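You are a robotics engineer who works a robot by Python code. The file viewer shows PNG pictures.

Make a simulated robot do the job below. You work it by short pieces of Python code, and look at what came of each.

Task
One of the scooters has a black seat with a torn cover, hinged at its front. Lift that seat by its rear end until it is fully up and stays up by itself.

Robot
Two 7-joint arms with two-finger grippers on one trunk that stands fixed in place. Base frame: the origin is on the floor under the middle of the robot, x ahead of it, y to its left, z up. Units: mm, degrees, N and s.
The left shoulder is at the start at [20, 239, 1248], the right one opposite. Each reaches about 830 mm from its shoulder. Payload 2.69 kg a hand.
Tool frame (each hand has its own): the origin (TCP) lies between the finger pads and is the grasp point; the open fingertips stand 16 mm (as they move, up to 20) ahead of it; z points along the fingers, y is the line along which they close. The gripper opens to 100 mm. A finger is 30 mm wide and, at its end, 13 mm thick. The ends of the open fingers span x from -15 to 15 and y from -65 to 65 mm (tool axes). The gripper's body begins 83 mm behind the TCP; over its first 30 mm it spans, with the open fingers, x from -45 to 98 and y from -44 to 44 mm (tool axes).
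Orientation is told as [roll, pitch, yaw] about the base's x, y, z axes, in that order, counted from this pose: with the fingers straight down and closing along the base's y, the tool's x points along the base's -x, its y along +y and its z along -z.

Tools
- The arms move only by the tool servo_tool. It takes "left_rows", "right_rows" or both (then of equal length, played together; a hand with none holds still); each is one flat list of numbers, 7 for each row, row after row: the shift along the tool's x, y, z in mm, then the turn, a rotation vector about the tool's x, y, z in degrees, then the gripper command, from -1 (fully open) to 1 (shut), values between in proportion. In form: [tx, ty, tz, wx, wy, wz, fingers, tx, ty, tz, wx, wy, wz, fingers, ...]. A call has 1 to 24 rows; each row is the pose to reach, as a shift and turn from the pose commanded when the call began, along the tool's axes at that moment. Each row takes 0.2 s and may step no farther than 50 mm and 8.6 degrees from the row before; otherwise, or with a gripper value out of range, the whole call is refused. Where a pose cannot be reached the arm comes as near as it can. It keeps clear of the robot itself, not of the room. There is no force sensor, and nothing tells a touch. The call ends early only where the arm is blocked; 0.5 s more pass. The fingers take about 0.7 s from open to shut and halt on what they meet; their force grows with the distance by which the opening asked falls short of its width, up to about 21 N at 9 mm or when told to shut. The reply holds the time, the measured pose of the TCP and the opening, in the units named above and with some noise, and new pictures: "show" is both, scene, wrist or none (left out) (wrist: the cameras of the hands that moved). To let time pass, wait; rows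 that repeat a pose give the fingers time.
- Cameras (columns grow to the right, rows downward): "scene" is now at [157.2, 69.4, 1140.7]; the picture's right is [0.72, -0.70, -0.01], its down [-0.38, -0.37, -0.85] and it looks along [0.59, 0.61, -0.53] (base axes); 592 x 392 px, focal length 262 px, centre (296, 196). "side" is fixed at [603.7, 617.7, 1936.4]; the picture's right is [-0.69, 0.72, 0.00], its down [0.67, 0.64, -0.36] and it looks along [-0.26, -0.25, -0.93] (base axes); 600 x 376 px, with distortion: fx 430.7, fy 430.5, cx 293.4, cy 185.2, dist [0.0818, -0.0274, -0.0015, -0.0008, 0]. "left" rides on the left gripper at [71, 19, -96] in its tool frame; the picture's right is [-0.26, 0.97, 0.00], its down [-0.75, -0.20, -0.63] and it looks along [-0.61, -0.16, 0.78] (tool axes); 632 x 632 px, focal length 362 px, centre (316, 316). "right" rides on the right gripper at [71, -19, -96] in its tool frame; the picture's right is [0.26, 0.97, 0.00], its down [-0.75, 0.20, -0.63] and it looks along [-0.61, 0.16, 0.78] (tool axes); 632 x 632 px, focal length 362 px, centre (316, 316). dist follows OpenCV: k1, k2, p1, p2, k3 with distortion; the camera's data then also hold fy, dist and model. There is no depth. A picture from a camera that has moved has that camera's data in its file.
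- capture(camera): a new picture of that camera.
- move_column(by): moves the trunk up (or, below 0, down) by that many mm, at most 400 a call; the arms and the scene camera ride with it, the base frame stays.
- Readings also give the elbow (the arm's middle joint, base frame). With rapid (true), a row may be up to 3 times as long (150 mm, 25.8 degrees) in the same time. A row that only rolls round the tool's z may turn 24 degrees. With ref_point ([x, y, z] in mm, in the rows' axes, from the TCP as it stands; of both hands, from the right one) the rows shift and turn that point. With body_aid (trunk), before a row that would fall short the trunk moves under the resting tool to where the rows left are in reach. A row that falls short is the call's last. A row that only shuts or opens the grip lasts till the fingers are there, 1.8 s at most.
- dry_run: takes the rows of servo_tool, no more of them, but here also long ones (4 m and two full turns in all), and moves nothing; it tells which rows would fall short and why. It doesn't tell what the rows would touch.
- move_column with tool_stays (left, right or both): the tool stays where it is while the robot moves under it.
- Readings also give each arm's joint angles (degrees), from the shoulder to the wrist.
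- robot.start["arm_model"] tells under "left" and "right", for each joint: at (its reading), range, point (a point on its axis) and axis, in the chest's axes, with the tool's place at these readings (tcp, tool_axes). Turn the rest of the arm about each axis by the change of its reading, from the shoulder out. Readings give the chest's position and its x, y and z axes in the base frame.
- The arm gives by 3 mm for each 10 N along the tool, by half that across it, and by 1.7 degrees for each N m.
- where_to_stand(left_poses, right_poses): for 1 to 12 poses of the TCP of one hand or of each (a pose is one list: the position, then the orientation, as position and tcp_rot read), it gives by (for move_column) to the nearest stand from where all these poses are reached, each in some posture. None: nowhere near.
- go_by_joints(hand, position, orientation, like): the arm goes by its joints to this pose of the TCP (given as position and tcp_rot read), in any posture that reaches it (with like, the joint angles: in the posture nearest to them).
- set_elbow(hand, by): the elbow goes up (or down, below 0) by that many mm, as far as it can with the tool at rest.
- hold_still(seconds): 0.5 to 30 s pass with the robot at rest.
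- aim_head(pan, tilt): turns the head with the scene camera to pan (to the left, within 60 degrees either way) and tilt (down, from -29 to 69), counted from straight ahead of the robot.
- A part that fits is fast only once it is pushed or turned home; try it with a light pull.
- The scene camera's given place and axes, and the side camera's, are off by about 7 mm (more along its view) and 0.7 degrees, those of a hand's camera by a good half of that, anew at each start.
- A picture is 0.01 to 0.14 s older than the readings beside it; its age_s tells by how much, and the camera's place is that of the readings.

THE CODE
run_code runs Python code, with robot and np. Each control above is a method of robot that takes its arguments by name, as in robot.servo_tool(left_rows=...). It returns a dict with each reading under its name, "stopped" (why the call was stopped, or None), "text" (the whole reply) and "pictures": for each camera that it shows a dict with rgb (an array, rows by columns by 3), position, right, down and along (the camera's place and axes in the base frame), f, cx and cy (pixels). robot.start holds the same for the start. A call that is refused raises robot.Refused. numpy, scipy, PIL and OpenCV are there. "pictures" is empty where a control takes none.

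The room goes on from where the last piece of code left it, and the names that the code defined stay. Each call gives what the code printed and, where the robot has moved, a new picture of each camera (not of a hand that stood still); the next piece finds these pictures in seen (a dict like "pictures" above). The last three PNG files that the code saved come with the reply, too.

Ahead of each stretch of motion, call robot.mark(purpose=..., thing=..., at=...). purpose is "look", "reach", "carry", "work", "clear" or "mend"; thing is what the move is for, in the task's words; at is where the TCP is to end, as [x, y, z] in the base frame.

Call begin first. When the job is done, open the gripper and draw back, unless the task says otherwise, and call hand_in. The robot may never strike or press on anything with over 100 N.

Request:
begin()

```text
The code runs in /workdir/runs/start0.
clock: 0.0
left_position: [367.8, 487.3, 1299.9]
left_tcp_rot: [-0.2, 0.0, 0.0]
left_opening: 99.9
left_joint angles: [168.2, 8.8, -37.1, 89.0, 1.0, -75.7, -38.2]
left_elbow: [107.5, 306.1, 1552.2]
right_position: [427.2, 62.2, 1329.0]
right_tcp_rot: [-0.1, 0.1, 0.0]
right_opening: 100.0
right_joint angles: [151.4, -13.5, 44.6, 59.9, -11.8, -89.9, 45.1]
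right_elbow: [184.3, -143.0, 1507.3]
trunk travel left (down, up): [-475.0, 215.0]
chest position: [20.6, 1.2, 1247.8]
chest axes: [[0.9999, -0.0001, -0.0172], [0.0001, 1.0, -0.0001], [0.0172, 0.0001, 0.9999]]
head pan, tilt: [45.7, 31.4]
at 0 s; pictures: scene, right, left, side
```

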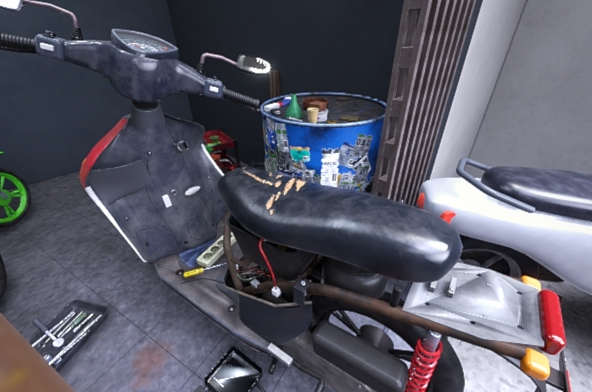

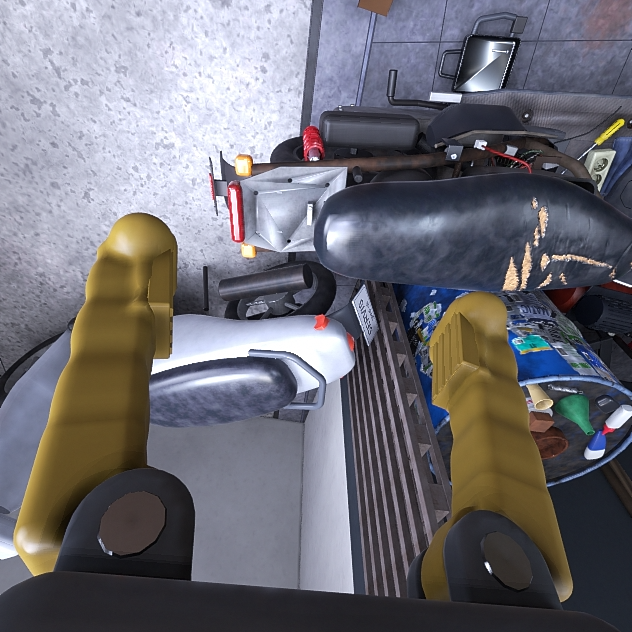

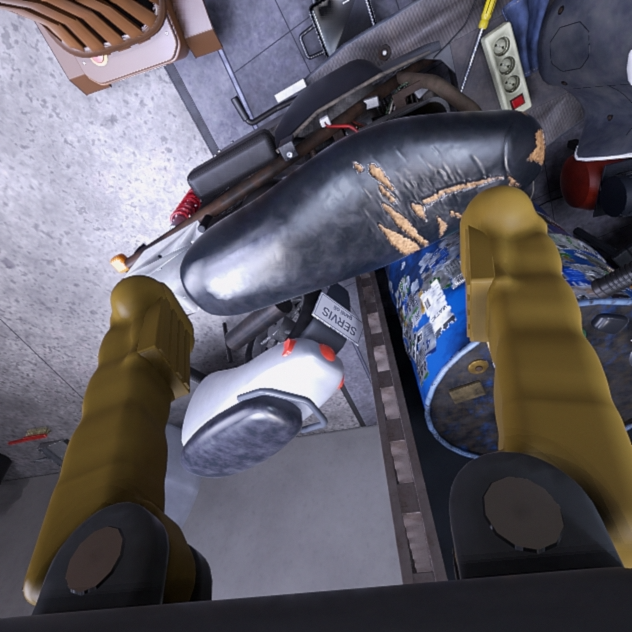

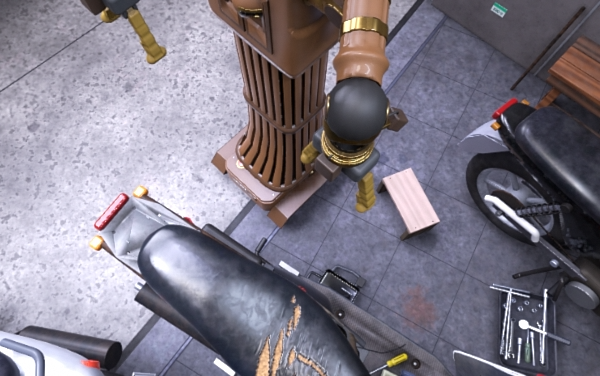

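```python
import numpy as np, cv2, json
from PIL import Image
print(robot.start.keys())
P=robot.start['pictures']
for k,v in P.items():
    print(k,{a:(b if a!='rgb' else b.shape) for a,b in v.items()})
print(robot.start['arm_model'])
print(robot.start['text'])
def save(p,name,box=None,s=3):
    im=Image.fromarray(p['rgb'])
    if box: im=im.crop(box)
    im=im.resize((int(im.width*s),int(im.height*s)),Image.LANCZOS); im.save(name)
save(P['scene'],'a.png',(180,120,592,392),4)
save(P['right'],'b.png',(180,90,632,330),3.5)
save(P['left'],'c.png',(100,40,600,340),3)
```

```text
dict_keys(['stopped', 'text', 'clock', 'left_position', 'left_tcp_rot', 'left_opening', 'left_joint angles', 'left_elbow', 'right_position', 'right_tcp_rot', 'right_opening', 'right_joint angles', 'right_elbow', 'trunk travel left (down, up)', 'chest position', 'chest axes', 'head pan, tilt', 'pictures', 'arm_model'])
scene {'position': array([ 157.2,   69.4, 1140.7]), 'right': array([ 0.7158, -0.6982, -0.0123]), 'down': array([-0.3783, -0.3729, -0.8472]), 'along': array([ 0.587 ,  0.6111, -0.5311]), 'f': 262.2, 'cx': 296.0, 'cy': 196.0, 'age_s': 0.045, 'rgb': (392, 592, 3)}
right {'position': array([ 354.3,   43.1, 1424.6]), 'right': array([-0.2581,  0.9661, -0.0019]), 'down': array([0.7504, 0.2017, 0.6295]), 'along': array([ 0.6085,  0.1611, -0.777 ]), 'f': 361.8, 'cx': 316.0, 'cy': 316.0, 'age_s': 0.031, 'rgb': (632, 632, 3)}
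left {'position': array([ 295.7,  507.4, 1394.9]), 'right': array([ 0.2589,  0.9659, -0.0033]), 'down': array([ 0.7507, -0.199 ,  0.63  ]), 'along': array([ 0.6078, -0.1655, -0.7767]), 'f': 361.8, 'cx': 316.0, 'cy': 316.0, 'age_s': 0.026, 'rgb': (632, 632, 3)}
side {'position': array([ 603.7,  617.7, 1936.4]), 'right': array([-0.6905,  0.7234,  0.    ]), 'down': array([ 0.6749,  0.6442, -0.36  ]), 'along': array([-0.2604, -0.2486, -0.9329]), 'f': 430.7, 'cx': 293.4, 'cy': 185.2, 'fy': 430.5, 'dist': array([ 0.0818, -0.0274, -0.0015, -0.0008,  0.    ]), 'model': 'radial', 'age_s': 0.048, 'rgb': (376, 600, 3)}
{'left': {'at': [168.21, 8.8, -37.12, 89.0, 1.01, -75.67, -38.25], 'range': [[-66.0, 170.0], [-23.0, 147.0], [-147.0, 147.0], [2.0, 144.0], [-164.0, 164.0], [-115.0, 115.0], [-172.0, 172.0]], 'point': [[-1.5, 169.7, 0.4], [-1.5, 238.7, 0.4], [16.4, 253.5, 94.3], [80.9, 305.6, 306.3], [159.2, 366.9, 313.9], [314.8, 488.1, 268.7], [316.7, 487.9, 213.8]], 'axis': [[0.0, -1.0, -0.0001], [-0.9823, 0.0, 0.1875], [-0.1853, -0.1529, -0.9707], [-0.6157, 0.788, -0.0066], [-0.769, -0.599, 0.2231], [0.6186, -0.7853, 0.0238], [-0.0344, 0.0032, 0.9994]], 'slides': [False, False, False, False, False, False, False], 'tcp': [321.9, 487.5, 63.9], 'tool_axes': [[-0.9994, 0.0, -0.0344], [0.0001, 1.0, -0.0032], [0.0344, -0.0032, -0.9994]]}, 'right': {'at': [151.38, -13.49, 44.62, 59.87, -11.77, -89.95, 45.06], 'range': [[-66.0, 170.0], [-23.0, 147.0], [-147.0, 147.0], [2.0, 144.0], [-164.0, 164.0], [-115.0, 115.0], [-172.0, 172.0]], 'point': [[-1.5, -169.9, 0.4], [-1.5, -238.9, 0.4], [42.1, -216.3, 83.7], [160.3, -143.5, 264.1], [230.9, -80.3, 295.2], [373.8, 63.0, 299.5], [375.6, 62.8, 244.6]], 'axis': [[0.0, -1.0, -0.0001], [0.8859, 0.0, -0.4638], [0.451, 0.2333, 0.8615], [-0.6993, 0.6922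, 0.1787], [0.7061, 0.7078, 0.0214], [0.7074, -0.7064, 0.0257], [0.0339, -0.0023, -0.9994]], 'slides': [False, False, False, False, False, False, False], 'tcp': [380.7, 62.5, 94.7], 'tool_axes': [[-0.9994, 0.0, -0.0339], [0.0001, 1.0, -0.0023], [0.0339, -0.0023, -0.9994]]}}
clock: 0.0
left_position: [367.8, 487.3, 1299.9]
left_tcp_rot: [-0.2, 0.0, 0.0]
left_opening: 99.9
left_joint angles: [168.2, 8.8, -37.1, 89.0, 1.0, -75.7, -38.2]
left_elbow: [107.5, 306.1, 1552.2]
right_position: [427.2, 62.2, 1329.0]
right_tcp_rot: [-0.1, 0.1, 0.0]
right_opening: 100.0
right_joint angles: [151.4, -13.5, 44.6, 59.9, -11.8, -89.9, 45.1]
right_elbow: [184.3, -143.0, 1507.3]
trunk travel left (down, up): [-475.0, 215.0]
chest position: [20.6, 1.2, 1247.8]
chest axes: [[0.9999, -0.0001, -0.0172], [0.0001, 1.0, -0.0001], [0.0172, 0.0001, 0.9999]]
head pan, tilt: [45.7, 31.4]
at 0 s; pictures: a.png, b.png, c.png
```

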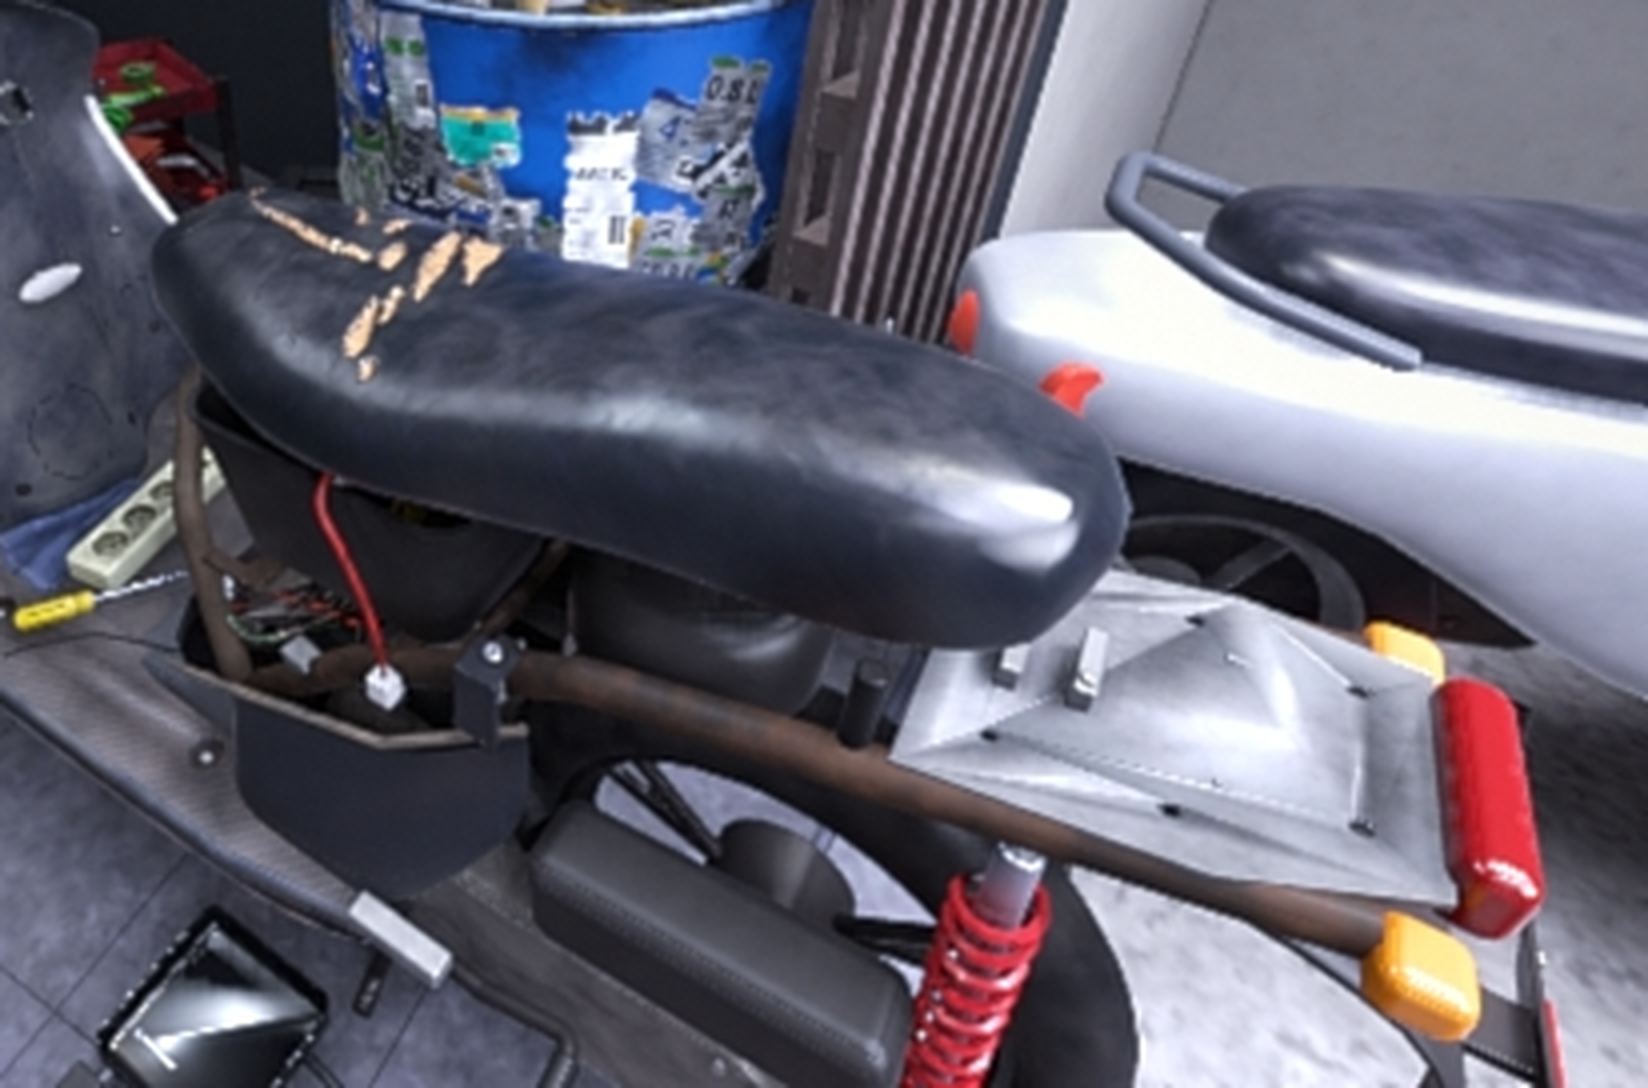

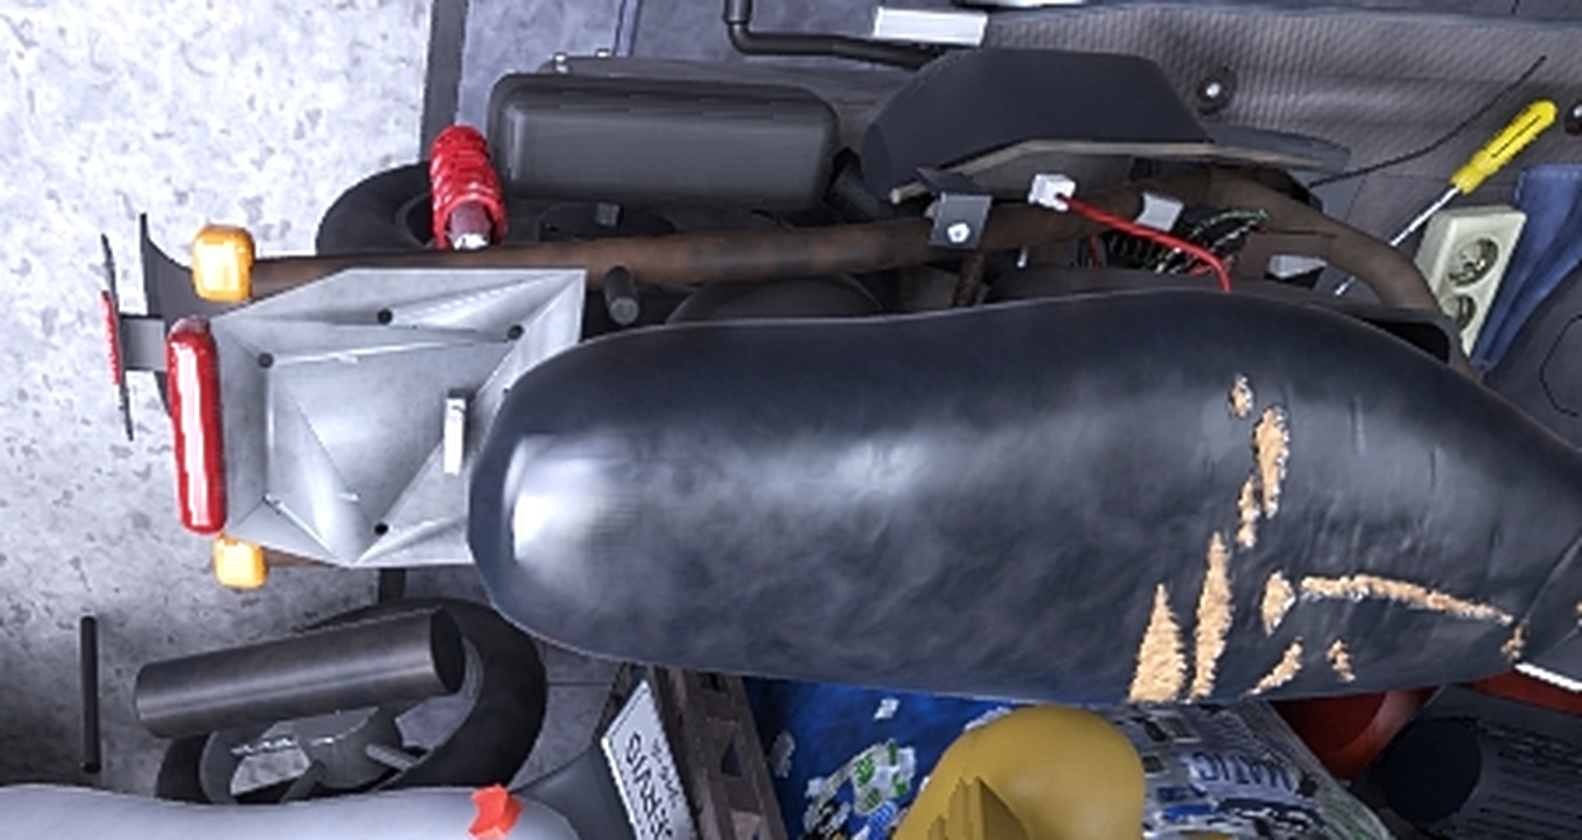

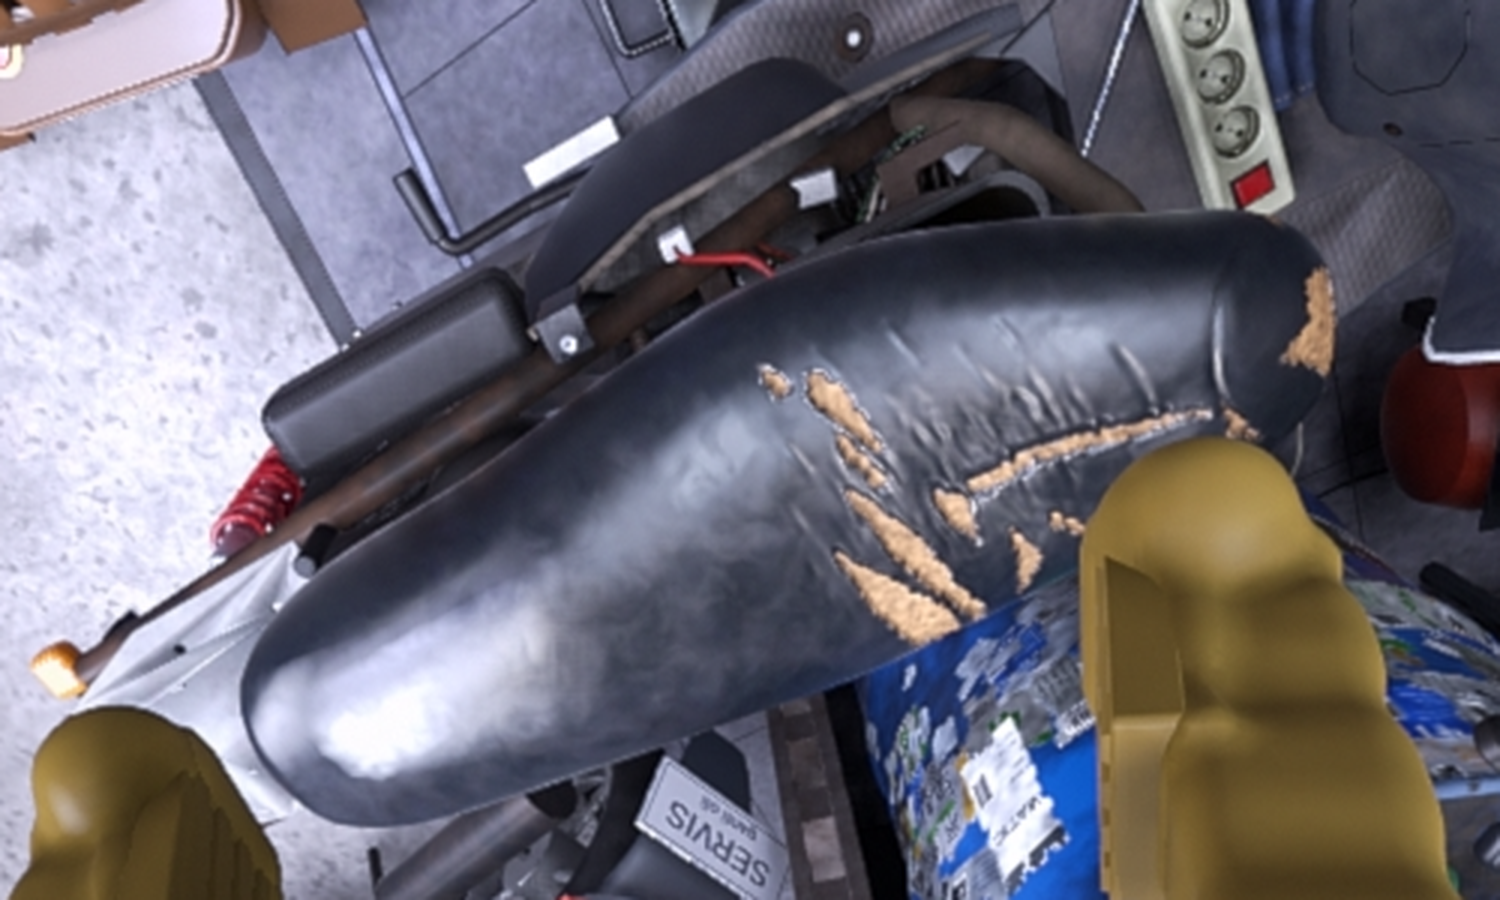

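```python
def ray(p,uv):
    u,v=uv
    if 'dist' in p and p.get('dist') is not None:
        K=np.array([[p['f'],0,p['cx']],[0,p.get('fy',p['f']),p['cy']],[0,0,1]])
        x,y=cv2.undistortPoints(np.array([[[u,v]]],float),K,np.array(p['dist']))[0,0]
    else:
        x=(u-p['cx'])/p['f']; y=(v-p['cy'])/p['f']
    d=np.array(p['along'])+x*np.array(p['right'])+y*np.array(p['down'])
    return np.array(p['position'],float),d/np.linalg.norm(d)
def proj(p,X):
    X=np.atleast_2d(np.array(X,float))-p['position']
    c=np.stack([X@p['right'],X@p['down'],X@p['along']],1)
    x=c[:,0]/c[:,2];y=c[:,1]/c[:,2]
    if 'dist' in p and p.get('dist') is not None:
        k1,k2,p1,p2,k3=p['dist'];r2=x*x+y*y
        g=1+k1*r2+k2*r2**2+k3*r2**3
        x,y=x*g+2*p1*x*y+p2*(r2+2*x*x), y*g+p1*(r2+2*y*y)+2*p2*x*y
    return np.stack([p['f']*x+p['cx'],p.get('fy',p['f'])*y+p['cy']],1)
def tri(obs):
    A=np.zeros((3,3));b=np.zeros(3)
    for p,uv in obs:
        o,d=ray(p,uv);M=np.eye(3)-np.outer(d,d);A+=M;b+=M@o
    X=np.linalg.solve(A,b)
    return X,[np.round(proj(p,X)[0]-uv,1).tolist() for p,uv in obs]
S=lambda u,v:(P['scene'],(u/4+180,v/4+120))
R=lambda u,v:(P['right'],(u/3.5+180,v/3.5+90))
L=lambda u,v:(P['left'],(u/3+100,v/3+40))
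F={'dot':[S(366,369),R(1240,396),L(773,381)],
'bolt':[S(493,654),R(958,233),L(569,344)],
'post':[S(872,673),R(624,307),L(305,565)],
'conn':[S(384,688),R(1052,190),L(675,245)],
'ind':[S(1422,975),R(222,262),L(58,670)],
'tear2':[S(390,257),R(1276,602),L(957,512)],
'tearend':[S(254,203),R(1510,620),L(1212,414)],
'latch_near':[S(1084,682),R(455,402)],
'latch_far':[S(1095,633),R(452,470)],
'hole1':[S(1170,808),R(385,316),L(179,649)],
'hole2':[S(989,735),R(516,331)],
'hole3':[S(1362,826),R(265,360)],
'hole4':[S(1197,621),R(381,528)],
'ind2':[S(1405,650),R(240,563)],
}
for k,o in F.items():
    X,r=tri(o);print(k,X.round(0),r)
save(P['side'],'a.png',(60,150,460,376),4)
save(P['scene'],'b.png',(360,200,520,340),8)
save(P['scene'],'c.png',(0,0,300,300),4)
```

```text
dot [507. 526. 733.] [[0.7, -0.2], [0.7, -1.4], [0.7, 0.5]]
bolt [495. 395. 574.] [[0.7, -0.8], [-0.0, -2.3], [1.1, 0.5]]
post [563. 185. 682.] [[0.3, -0.9], [-0.3, -2.5], [1.3, 0.9]]
conn [468. 481. 485.] [[0.9, -0.8], [0.1, -1.9], [1.0, -0.1]]
ind [600. -46. 665.] [[0.1, -2.7], [-1.4, -4.2], [2.2, 0.9]]
tear2 [613. 624. 738.] [[0.7, -0.5], [0.0, -1.7], [1.1, 0.3]]
tearend [588. 773. 741.] [[0.4, -0.2], [0.1, -0.4], [0.4, -0.3]]
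latch_near [656. 107. 660.] [[-0.7, -0.4], [-0.6, -0.2]]
latch_far [703. 116. 653.] [[-1.0, -0.6], [-0.9, -0.3]]
hole1 [609.  52. 663.] [[-0.2, -1.7], [-1.1, -3.1], [1.5, 0.9]]
hole2 [613. 134. 630.] [[-1.0, -0.7], [-1.0, -0.3]]
hole3 [657. -13. 665.] [[-2.0, -1.3], [-1.4, -0.6]]
hole4 [756.  79. 651.] [[-1.6, -1.0], [-1.4, -0.5]]
ind2 [800.  -8. 663.] [[-1.9, -1.0], [-1.4, -0.5]]
at 0 s; pictures: a.png, b.png, c.png
```

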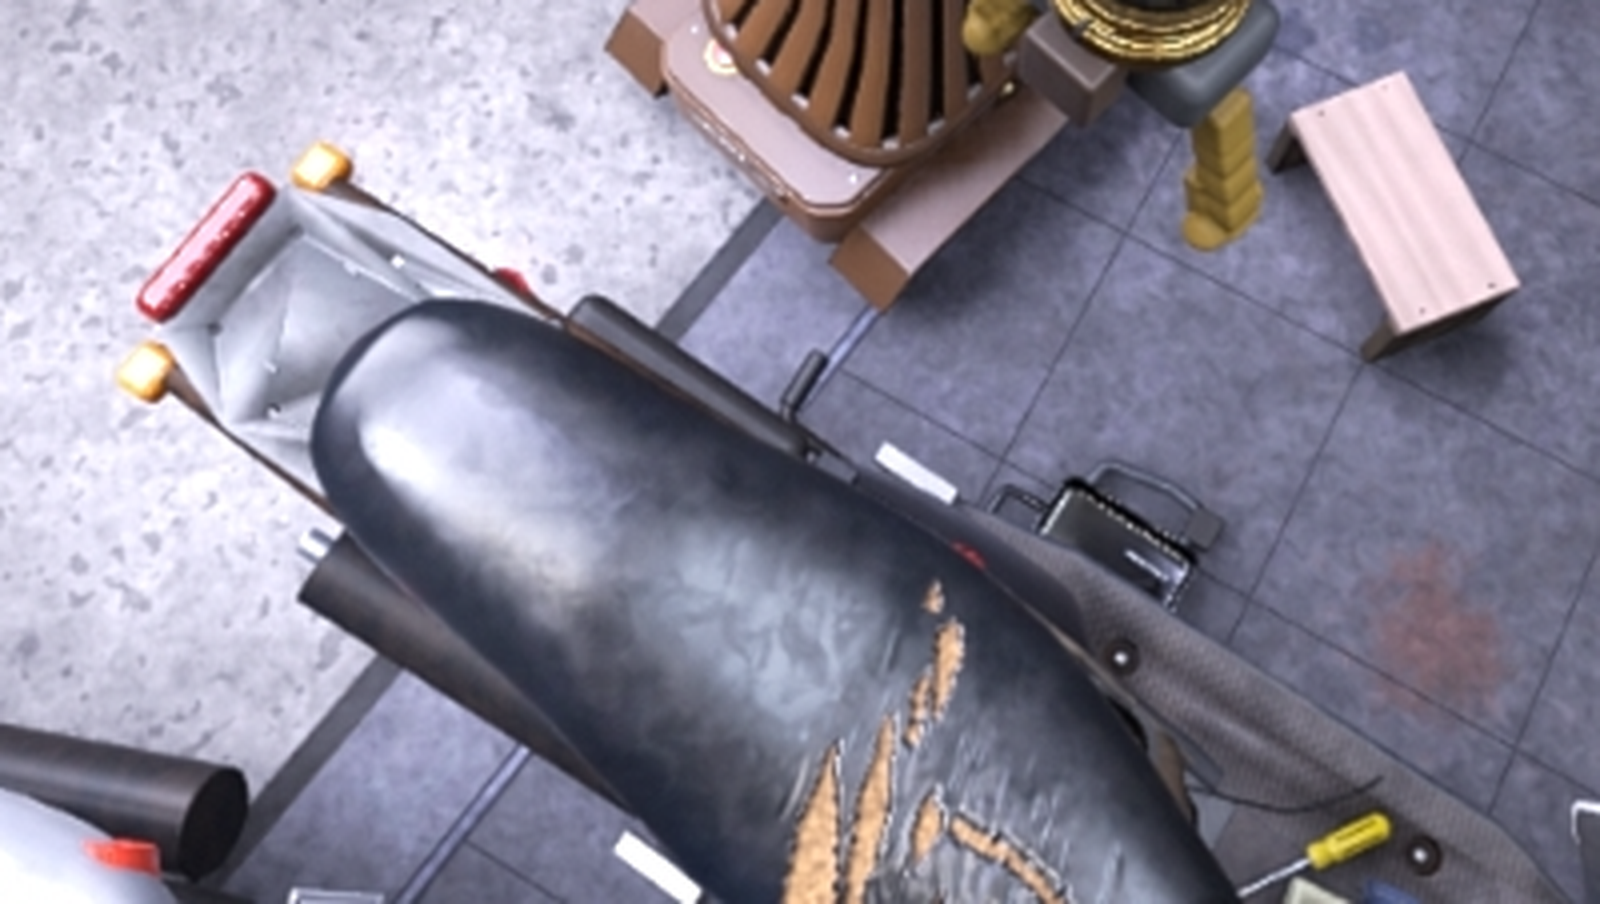

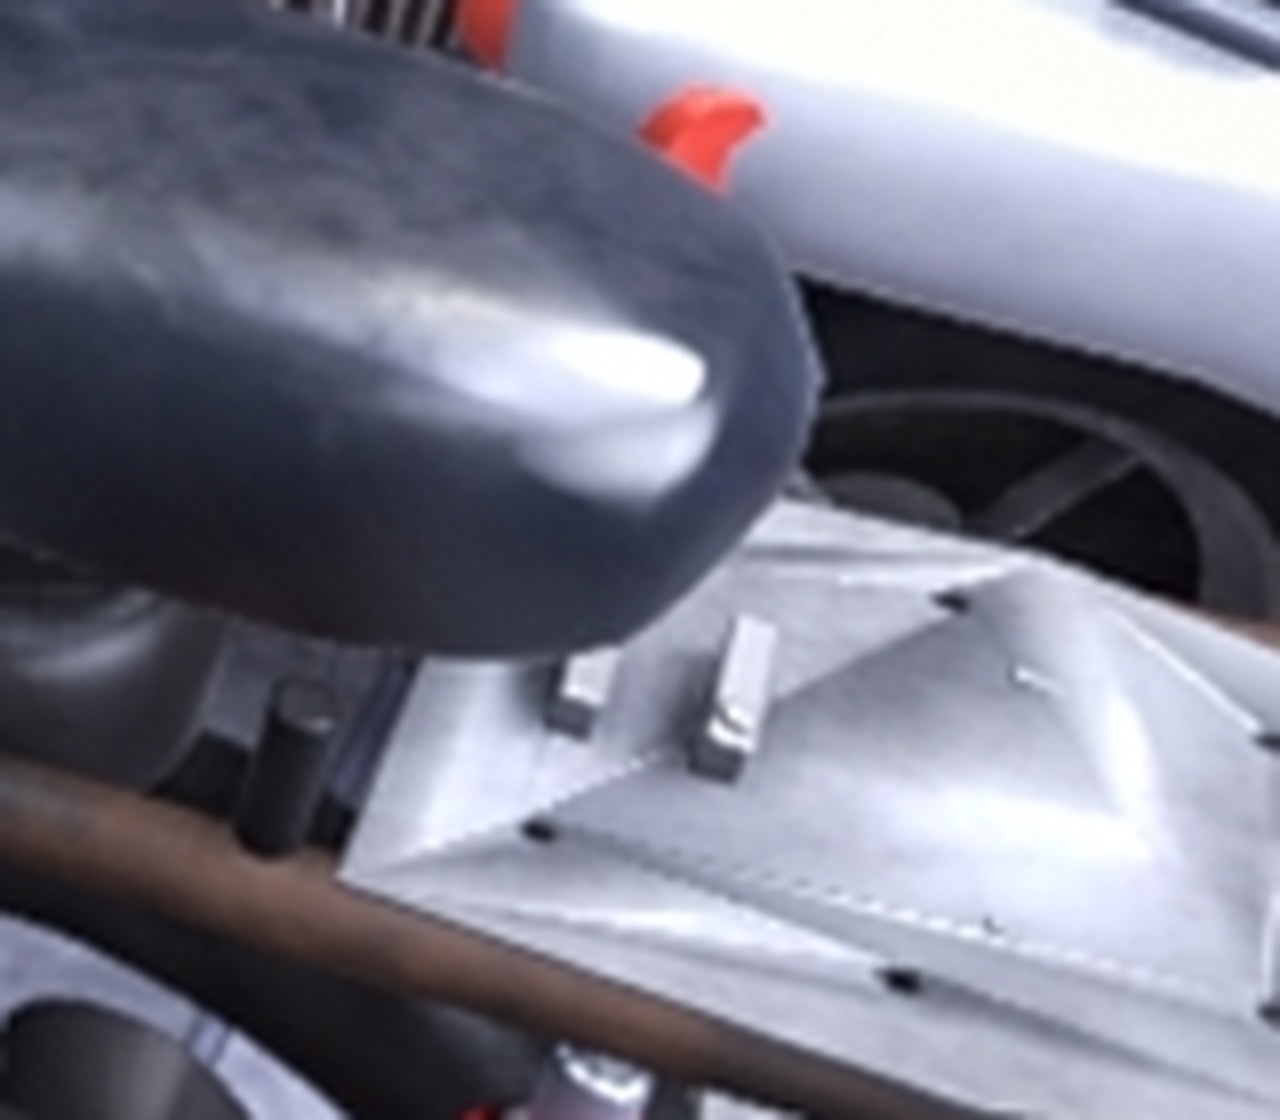

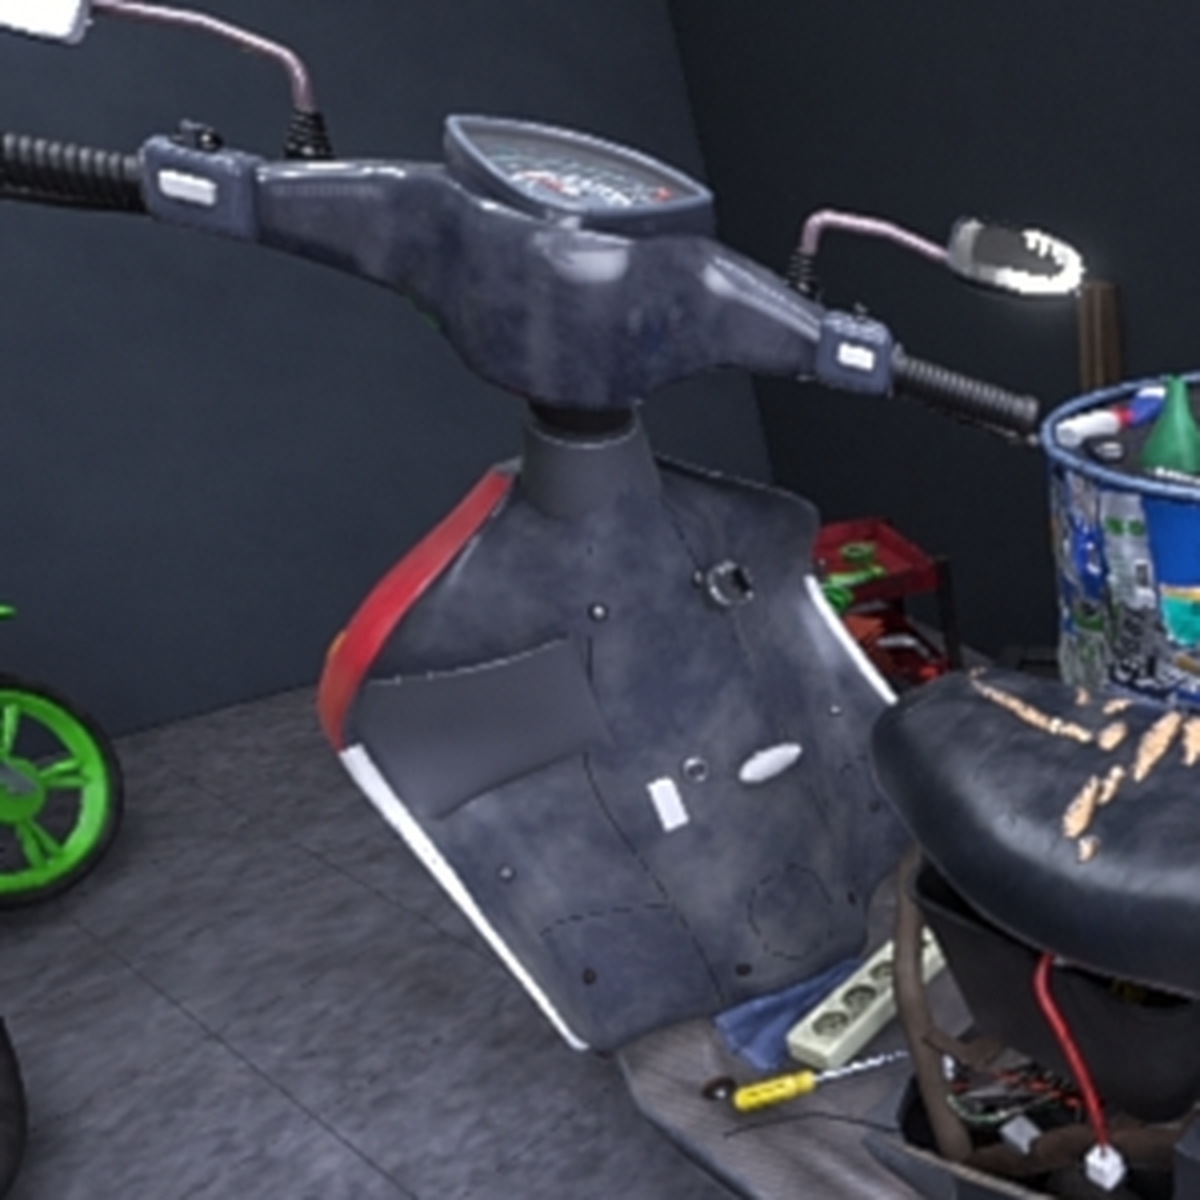

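```python
from scipy.optimize import least_squares
from scipy.spatial.transform import Rotation as Rot
D=lambda u,v:(P['side'],(u/4+60,v/4+150))
# pixel-centre convention: subtract 0.5
F['dot'].append(D(934,598)); F['tear2'].append(D(928,828)); F['ind'].append(D(322,168)); F['ind2'].append(D(146,372)); F['hole1'].append(D(398,262)); F['hole4'].append(D(273,411))
F['screw']=[S(207,755),R(1213,92),L(853,38),D(1122,657)]
F['sd']=[S(52,610),R(1503,146),D(1350,840)]
F['peg']=[S(400,937),R(930,24),L(571,151),D(916,472)]
F['t3']=[R(1161,586),L(836,551),D(835,745)]
F['t4']=[R(1217,535),L(848,492),D(888,716)]
names=['scene','right','left','side']
def nm(p): return [k for k in names if P[k] is p][0]
def pert(p,x):
    q=dict(p);Rm=Rot.from_rotvec(np.radians(x[3:])).as_matrix()
    q['position']=p['position']+x[:3]
    for a in('right','down','along'): q[a]=Rm@p[a]
    return q
keys=list(F)
X0=np.array([tri(F[k])[0] for k in keys])
sig={'scene':(5,.45),'side':(6,.45),'left':(2.5,.25),'right':(2.5,.25)}
def res(x):
    C={n:pert(P[n],x[6*i:6*i+6]) for i,n in enumerate(names)}
    r=[]
    for j,k in enumerate(keys):
        for p,uv in F[k]:
            r+=list((proj(C[nm(p)],x[24+3*j:27+3*j])[0]-np.array(uv))/0.6)
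    for i,n in enumerate(names):
        r+=list(x[6*i:6*i+3]/sig[n][0])+list(x[6*i+3:6*i+6]/sig[n][1])
    return np.array(r)
sol=least_squares(res,np.r_[np.zeros(24),X0.ravel()],loss='soft_l1')
print(sol.x[:24].reshape(4,6).round(2),np.sqrt(np.mean(sol.fun**2)))
C={n:pert(P[n],sol.x[6*i:6*i+6]) for i,n in enumerate(names)}
XX={k:sol.x[24+3*j:27+3*j] for j,k in enumerate(keys)}
for k in keys: print(k,XX[k].round(0),[np.round(proj(C[nm(p)],XX[k])[0]-uv,1).tolist() for p,uv in F[k]])
```

```text
[[ 4.39  2.28 -1.5  -0.19 -0.1   0.12]
 [-2.71 -0.85  0.33 -0.03  0.2  -0.29]
 [ 1.47  0.18 -0.02  0.05 -0.01  0.21]
 [-1.49  0.59  0.3   0.07 -0.11  0.39]] 0.4239029482483099
dot [508. 527. 730.] [[0.1, 0.5], [0.2, 0.3], [0.1, 0.0], [-0.0, -0.4]]
bolt [495. 395. 574.] [[-0.1, -0.1], [-0.2, -0.1], [0.0, 0.0]]
post [562. 185. 683.] [[-0.0, 0.3], [0.2, 0.2], [-0.2, 0.1]]
conn [469. 481. 485.] [[0.1, -0.3], [-0.2, 0.1], [-0.0, -0.4]]
ind [600. -45. 667.] [[0.3, -0.4], [-0.1, -0.8], [0.4, -0.1], [0.1, 0.2]]
tear2 [614. 624. 737.] [[0.3, -0.2], [0.1, -0.4], [0.0, 0.0], [-0.1, 0.1]]
tearend [590. 775. 738.] [[-0.1, 0.1], [-0.0, 0.7], [-0.2, -0.3]]
latch_near [645. 106. 674.] [[0.3, 0.2], [0.6, 0.1]]
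latch_far [692. 114. 667.] [[0.1, 0.1], [0.2, 0.0]]
hole1 [608.  52. 664.] [[-0.3, -0.0], [-0.1, -0.0], [0.1, 0.0], [-0.4, -0.2]]
hole2 [603. 132. 646.] [[-0.1, -0.1], [-0.2, -0.0]]
hole3 [646. -11. 680.] [[-0.0, -0.0], [-0.0, -0.0]]
hole4 [744.  78. 665.] [[-0.2, -0.1], [-0.4, -0.1], [0.1, 0.0]]
ind2 [788.  -7. 675.] [[-0.0, 0.1], [-0.0, 0.2], [0.1, -0.1]]
screw [395. 652. 301.] [[-0.1, 0.1], [0.1, -0.1], [0.1, 0.1], [-0.4, -0.0]]
sd [370. 893. 314.] [[0.4, 0.3], [0.2, 0.2], [0.2, -0.2]]
peg [408. 407. 322.] [[-0.6, -0.2], [-0.3, 0.0], [-0.4, -0.1], [-0.0, 0.5]]
t3 [620. 546. 739.] [[0.1, -0.7], [0.1, 0.5], [-0.0, 0.1]]
t4 [583. 559. 739.] [[-0.1, -0.1], [-0.0, 0.2], [0.4, -0.0]]
at 0 s; pictures: none, as the robot has not moved
```

```python
sil={'scene':np.array([(152,255),(165,232),(200,205),(250,188),(300,192),(360,205),(420,225),(500,250),(600,268),(700,283),(800,306),(900,332),(1000,370),(1060,400),(1100,432),(1122,475),(1130,510),(1120,550),(1095,585),(1060,620),(1030,640),(980,648),(920,645),(850,632),(750,602),(650,568),(550,537),(450,510),(350,483),(290,455),(240,418),(205,370),(180,335),(158,295)])/4+(180,120),
'right':np.array([(468,520),(472,470),(490,425),(515,385),(560,350),(620,330),(700,322),(800,320),(900,315),(1000,305),(1100,295),(1200,290),(1300,300),(1380,330),(1450,368),(1520,410),(1582,450),(1750,500),(1750,630),(1582,660),(1520,670),(1420,690),(1300,700),(1200,703),(1100,703),(1000,698),(900,690),(800,680),(700,670),(620,660),(560,647),(515,625),(485,585),(472,550)])/3.5+(180,90),
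'left':np.array([(241,700),(247,660),(275,615),(320,570),(380,530),(450,487),(520,440),(600,385),(680,328),(760,280),(850,245),(950,225),(1050,215),(1150,211),(1250,211),(1295,230),(1325,265),(1337,320),(1330,380),(1300,425),(1260,450),(1080,565),(1000,608),(920,648),(850,680),(770,708),(680,740),(600,770),(520,797),(440,818),(370,827),(320,818),(280,790),(250,745)])/3+(100,40),
'side':np.array([(311,450),(318,400),(340,360),(380,322),(420,300),(460,298),(520,310),(570,332),(650,375),(750,428),(850,480),(950,540),(1030,610),(1100,690),(1170,780),(1220,860),(1240,904),(1600,1400),(1000,1400),(705,904),(640,820),(580,760),(520,700),(450,635),(390,570),(340,520),(318,485)])/4+(60,150)}
ang=np.radians(11.0)
A=np.array([np.cos(ang),np.sin(ang),0]);B=np.array([-np.sin(ang),np.cos(ang),0]);Z=np.array([0,0,1.])
O=np.array([694.,-26,0])
def W(a,b,z): return O+np.multiply.outer(a,A)+np.multiply.outer(b,B)+np.multiply.outer(z,Z)
def Q(X): X=np.array(X)-O; return np.stack([X@A,X@B,X@Z],-1)
for k in keys: print(k,Q(XX[k]).round(0))
aa,bb,zz=np.meshgrid(np.arange(-200,201,4.),np.arange(60,950,4.),np.arange(560,900,3.),indexing='ij')
G=W(aa.ravel(),bb.ravel(),zz.ravel())
def inside(p,poly,G):
    m=np.zeros((3200,3200),np.uint8);cv2.fillPoly(m,[np.round(poly*4).astype(np.int32)],1)
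    uv=np.clip(np.round(proj(p,G)*4).astype(int),0,3199)
    return m[uv[:,1],uv[:,0]]>0
ok=np.ones(len(G),bool)
for n in names: ok&=inside(C[n],sil[n],G)
V=ok.reshape(aa.shape)
import matplotlib; matplotlib.use('Agg'); import matplotlib.pyplot as plt
fig,ax=plt.subplots(3,1,figsize=(14,16))
ax[0].imshow(V.any(2),origin='lower',extent=(60,950,-200,200));ax[0].grid()
Vs=V&V[::-1]
ax[1].imshow((V[50].astype(int)+Vs[35]+Vs[30]).T,origin='lower',extent=(60,950,560,900));ax[1].grid()
for i,bv in enumerate([160,200,250,400,600,800]):
    j=int((bv-60)/4); ax[2].contour(aa[:,j],zz[:,j],V[:,j].astype(float),[.5],colors='rgbcmk'[i])
ax[2].set_aspect(1);ax[2].grid()
plt.tight_layout();plt.savefig('a.png',dpi=80)
```

```text
dot [-77. 578. 730.]
bolt [-115.  451.  574.]
post [-89. 232. 683.]
conn [-124.  541.  485.]
ind [-96.  -1. 667.]
tear2 [ 46. 653. 737.]
tearend [ 51. 806. 738.]
latch_near [-23. 139. 674.]
latch_far [ 24. 138. 667.]
hole1 [-69.  93. 664.]
hole2 [-59. 172. 646.]
hole3 [-44.  24. 680.]
hole4 [ 69.  92. 665.]
ind2 [ 95.   1. 675.]
screw [-164.  723.  301.]
sd [-143.  964.  314.]
peg [-198.  480.  322.]
t3 [ 37. 576. 739.]
t4 [  3. 595. 739.]
Traceback (most recent call last):
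  File "code4", line 21, in <module>
    import matplotlib; matplotlib.use('Agg'); import matplotlib.pyplot as plt
    ^^^^^^^^^^^^^^^^^
ModuleNotFoundError: No module named 'matplotlib'
at 0 s; pictures: none, as the robot has not moved
```

```python
for j in range(0,bb.shape[1],3):
    s=V[:,j]
    if not s.any(): continue
    a_=aa[:,j][s];z_=zz[:,j][s]
    def zr(a):
        i=int((a+200)/4);c=zz[i,j][s[i]]
        return (int(c.min()),int(c.max())) if len(c) else None
    if j<45 or j%9==0 or j>190: print(int(bb[0,j,0]),'a',a_.min(),a_.max(),'z@0',zr(0),'z@-40',zr(-40),'z@40',zr(40),'z@-72',zr(-72),'z@72',zr(72),'z@-100',zr(-100))
```

```text
156 a -32.0 108.0 z@0 (698, 767) z@-40 None z@40 (650, 764) z@-72 None z@72 (617, 695) z@-100 None
168 a -52.0 112.0 z@0 (665, 788) z@-40 (707, 764) z@40 (626, 779) z@-72 None z@72 (593, 740) z@-100 None
180 a -64.0 112.0 z@0 (653, 806) z@-40 (695, 788) z@40 (614, 788) z@-72 None z@72 (581, 767) z@-100 None
192 a -68.0 116.0 z@0 (644, 821) z@-40 (683, 815) z@40 (602, 794) z@-72 None z@72 (572, 776) z@-100 None
204 a -72.0 116.0 z@0 (638, 824) z@-40 (677, 833) z@40 (596, 797) z@-72 (707, 752) z@72 (566, 779) z@-100 None
216 a -80.0 120.0 z@0 (629, 827) z@-40 (668, 851) z@40 (590, 800) z@-72 (701, 773) z@72 (560, 779) z@-100 None
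228 a -84.0 120.0 z@0 (623, 827) z@-40 (665, 854) z@40 (584, 803) z@-72 (695, 791) z@72 (560, 782) z@-100 None
240 a -84.0 124.0 z@0 (620, 830) z@-40 (659, 854) z@40 (578, 803) z@-72 (692, 812) z@72 (560, 785) z@-100 None
276 a -92.0 128.0 z@0 (611, 830) z@-40 (650, 857) z@40 (569, 806) z@-72 (683, 860) z@72 (560, 788) z@-100 None
312 a -96.0 132.0 z@0 (602, 830) z@-40 (644, 854) z@40 (560, 806) z@-72 (677, 872) z@72 (560, 785) z@-100 None
348 a -96.0 136.0 z@0 (596, 827) z@-40 (638, 851) z@40 (560, 803) z@-72 (671, 869) z@72 (560, 785) z@-100 None
384 a -100.0 144.0 z@0 (590, 824) z@-40 (632, 848) z@40 (560, 800) z@-72 (665, 863) z@72 (560, 782) z@-100 (701, 734)
420 a -104.0 148.0 z@0 (584, 818) z@-40 (626, 842) z@40 (560, 797) z@-72 (656, 860) z@72 (560, 779) z@-100 (686, 764)
456 a -108.0 152.0 z@0 (578, 812) z@-40 (617, 836) z@40 (560, 788) z@-72 (650, 854) z@72 (560, 770) z@-100 (677, 791)
492 a -112.0 160.0 z@0 (569, 806) z@-40 (611, 830) z@40 (560, 785) z@-72 (641, 851) z@72 (560, 764) z@-100 (668, 818)
528 a -116.0 168.0 z@0 (563, 803) z@-40 (602, 830) z@40 (560, 779) z@-72 (632, 851) z@72 (560, 761) z@-100 (662, 833)
564 a -116.0 180.0 z@0 (560, 803) z@-40 (593, 830) z@40 (560, 776) z@-72 (623, 851) z@72 (560, 755) z@-100 (653, 845)
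600 a -116.0 196.0 z@0 (560, 803) z@-40 (584, 830) z@40 (560, 776) z@-72 (617, 848) z@72 (560, 755) z@-100 (647, 818)
636 a -112.0 200.0 z@0 (560, 803) z@-40 (575, 827) z@40 (560, 776) z@-72 (614, 845) z@72 (560, 755) z@-100 (647, 779)
672 a -100.0 200.0 z@0 (560, 800) z@-40 (575, 821) z@40 (560, 776) z@-72 (614, 836) z@72 (560, 755) z@-100 (656, 695)
708 a -88.0 200.0 z@0 (560, 794) z@-40 (575, 815) z@40 (560, 773) z@-72 (623, 818) z@72 (560, 755) z@-100 None
744 a -76.0 200.0 z@0 (560, 788) z@-40 (584, 794) z@40 (560, 767) z@-72 (650, 746) z@72 (560, 752) z@-100 None
780 a -60.0 200.0 z@0 (560, 770) z@-40 (611, 773) z@40 (560, 761) z@-72 None z@72 (560, 746) z@-100 None
816 a -48.0 200.0 z@0 (560, 752) z@-40 (647, 743) z@40 (560, 749) z@-72 None z@72 (560, 740) z@-100 None
828 a -40.0 200.0 z@0 (560, 743) z@-40 (668, 704) z@40 (560, 743) z@-72 None z@72 (560, 737) z@-100 None
840 a -36.0 200.0 z@0 (572, 734) z@-40 None z@40 (560, 737) z@-72 None z@72 (560, 731) z@-100 None
852 a -28.0 196.0 z@0 (587, 725) z@-40 None z@40 (560, 728) z@-72 None z@72 (560, 725) z@-100 None
864 a -20.0 192.0 z@0 (599, 716) z@-40 None z@40 (560, 722) z@-72 None z@72 (560, 719) z@-100 None
876 a -8.0 192.0 z@0 (614, 701) z@-40 None z@40 (560, 713) z@-72 None z@72 (560, 713) z@-100 None
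888 a 0.0 188.0 z@0 (635, 677) z@-40 None z@40 (560, 704) z@-72 None z@72 (560, 698) z@-100 None
900 a 12.0 184.0 z@0 None z@-40 None z@40 (560, 677) z@-72 None z@72 (560, 677) z@-100 None
912 a 24.0 180.0 z@0 None z@-40 None z@40 (560, 647) z@-72 None z@72 (560, 653) z@-100 None
924 a 36.0 176.0 z@0 None z@-40 None z@40 (566, 599) z@-72 None z@72 (560, 623) z@-100 None
936 a 52.0 164.0 z@0 None z@-40 None z@40 None z@-72 None z@72 (560, 590) z@-100 None
948 a 76.0 132.0 z@0 None z@-40 None z@40 None z@-72 None z@72 None z@-100 None
at 0 s; pictures: none, as the robot has not moved
```

```python
st=robot.start
def rpy2R(r):
    R0=np.diag([-1.,1,-1])
    return Rot.from_euler('xyz',r,degrees=True).as_matrix()@R0
def R2rpy(Rm): return Rot.from_matrix(Rm@np.diag([-1.,1,-1])).as_euler('xyz',degrees=True)
for h in('left','right'):
    m=st['arm_model'][h];ch=np.array(st['chest position']);CA=np.array(st['chest axes']).T
    t=ch+CA@np.array(m['tcp']);print(h,t,st[h+'_position'])
    for T in(t,np.array(st[h+'_position'])):
        print(proj(C['side'],[T+[0,57,-16],T+[0,-57,-16]]).round(0))
save(P['side'],'a.png',(80,0,420,230),4)
# finger shape from left camera: back-project on x=const planes in the tool frame
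Rt=rpy2R(st['left_tcp_rot']);Tt=np.array(st['left_position'])
def bp(uv,x):
    o,d=ray(P['left'],uv);o=Rt.T@(o-Tt);d=Rt.T@d
    return (o+d*(x-o[0])/d[0]).round(0)
for uv in[(468,228),(492,240),(472,280),(493,280),(472,340),(490,340),(497,400),(500,455),(525,513),(545,230),(580,300),(620,400),(455,490)]:
    print(uv,bp(uv,15),bp(uv,8),bp(uv,0))
save(P['left'],'b.png',None,2)
```

```text
left [ 343.61564  488.6742  1306.10818] [367.8, 487.3, 1299.9]
[[374. 192.]
 [321. 147.]]
[[362. 203.]
 [310. 158.]]
right [ 402.89702   63.6714  1335.93624] [427.2, 62.2, 1329.0]
[[166.  48.]
 [123.  10.]]
[[156.  58.]
 [113.  20.]]
(468, 228) [15. 51.  4.] [ 8. 55. 17.] [ 0. 59. 31.]
(492, 240) [15. 54. -5.] [ 8. 59.  6.] [ 0. 63. 19.]
(472, 280) [ 15.  44. -21.] [  8.  47. -12.] [ 0. 50. -1.]
(493, 280) [ 15.  48. -22.] [  8.  52. -13.] [ 0. 56. -3.]
(472, 340) [ 15.  38. -40.] [  8.  40. -34.] [  0.  42. -26.]
(490, 340) [ 15.  41. -41.] [  8.  43. -35.] [  0.  46. -27.]
(497, 400) [ 15.  37. -56.] [  8.  39. -51.] [  0.  41. -45.]
(500, 455) [ 15.  34. -65.] [  8.  35. -62.] [  0.  37. -58.]
(525, 513) [ 15.  34. -74.] [  8.  35. -71.] [  0.  37. -68.]
(545, 230) [15. 68. -6.] [ 8. 73.  5.] [ 0. 80. 18.]
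(580, 300) [ 15.  61. -35.] [  8.  66. -27.] [  0.  72. -19.]
(620, 400) [ 15.  54. -59.] [  8.  58. -55.] [  0.  63. -50.]
(455, 490) [ 15.  26. -70.] [  8.  26. -67.] [  0.  27. -63.]
at 0 s; pictures: a.png, b.png
```

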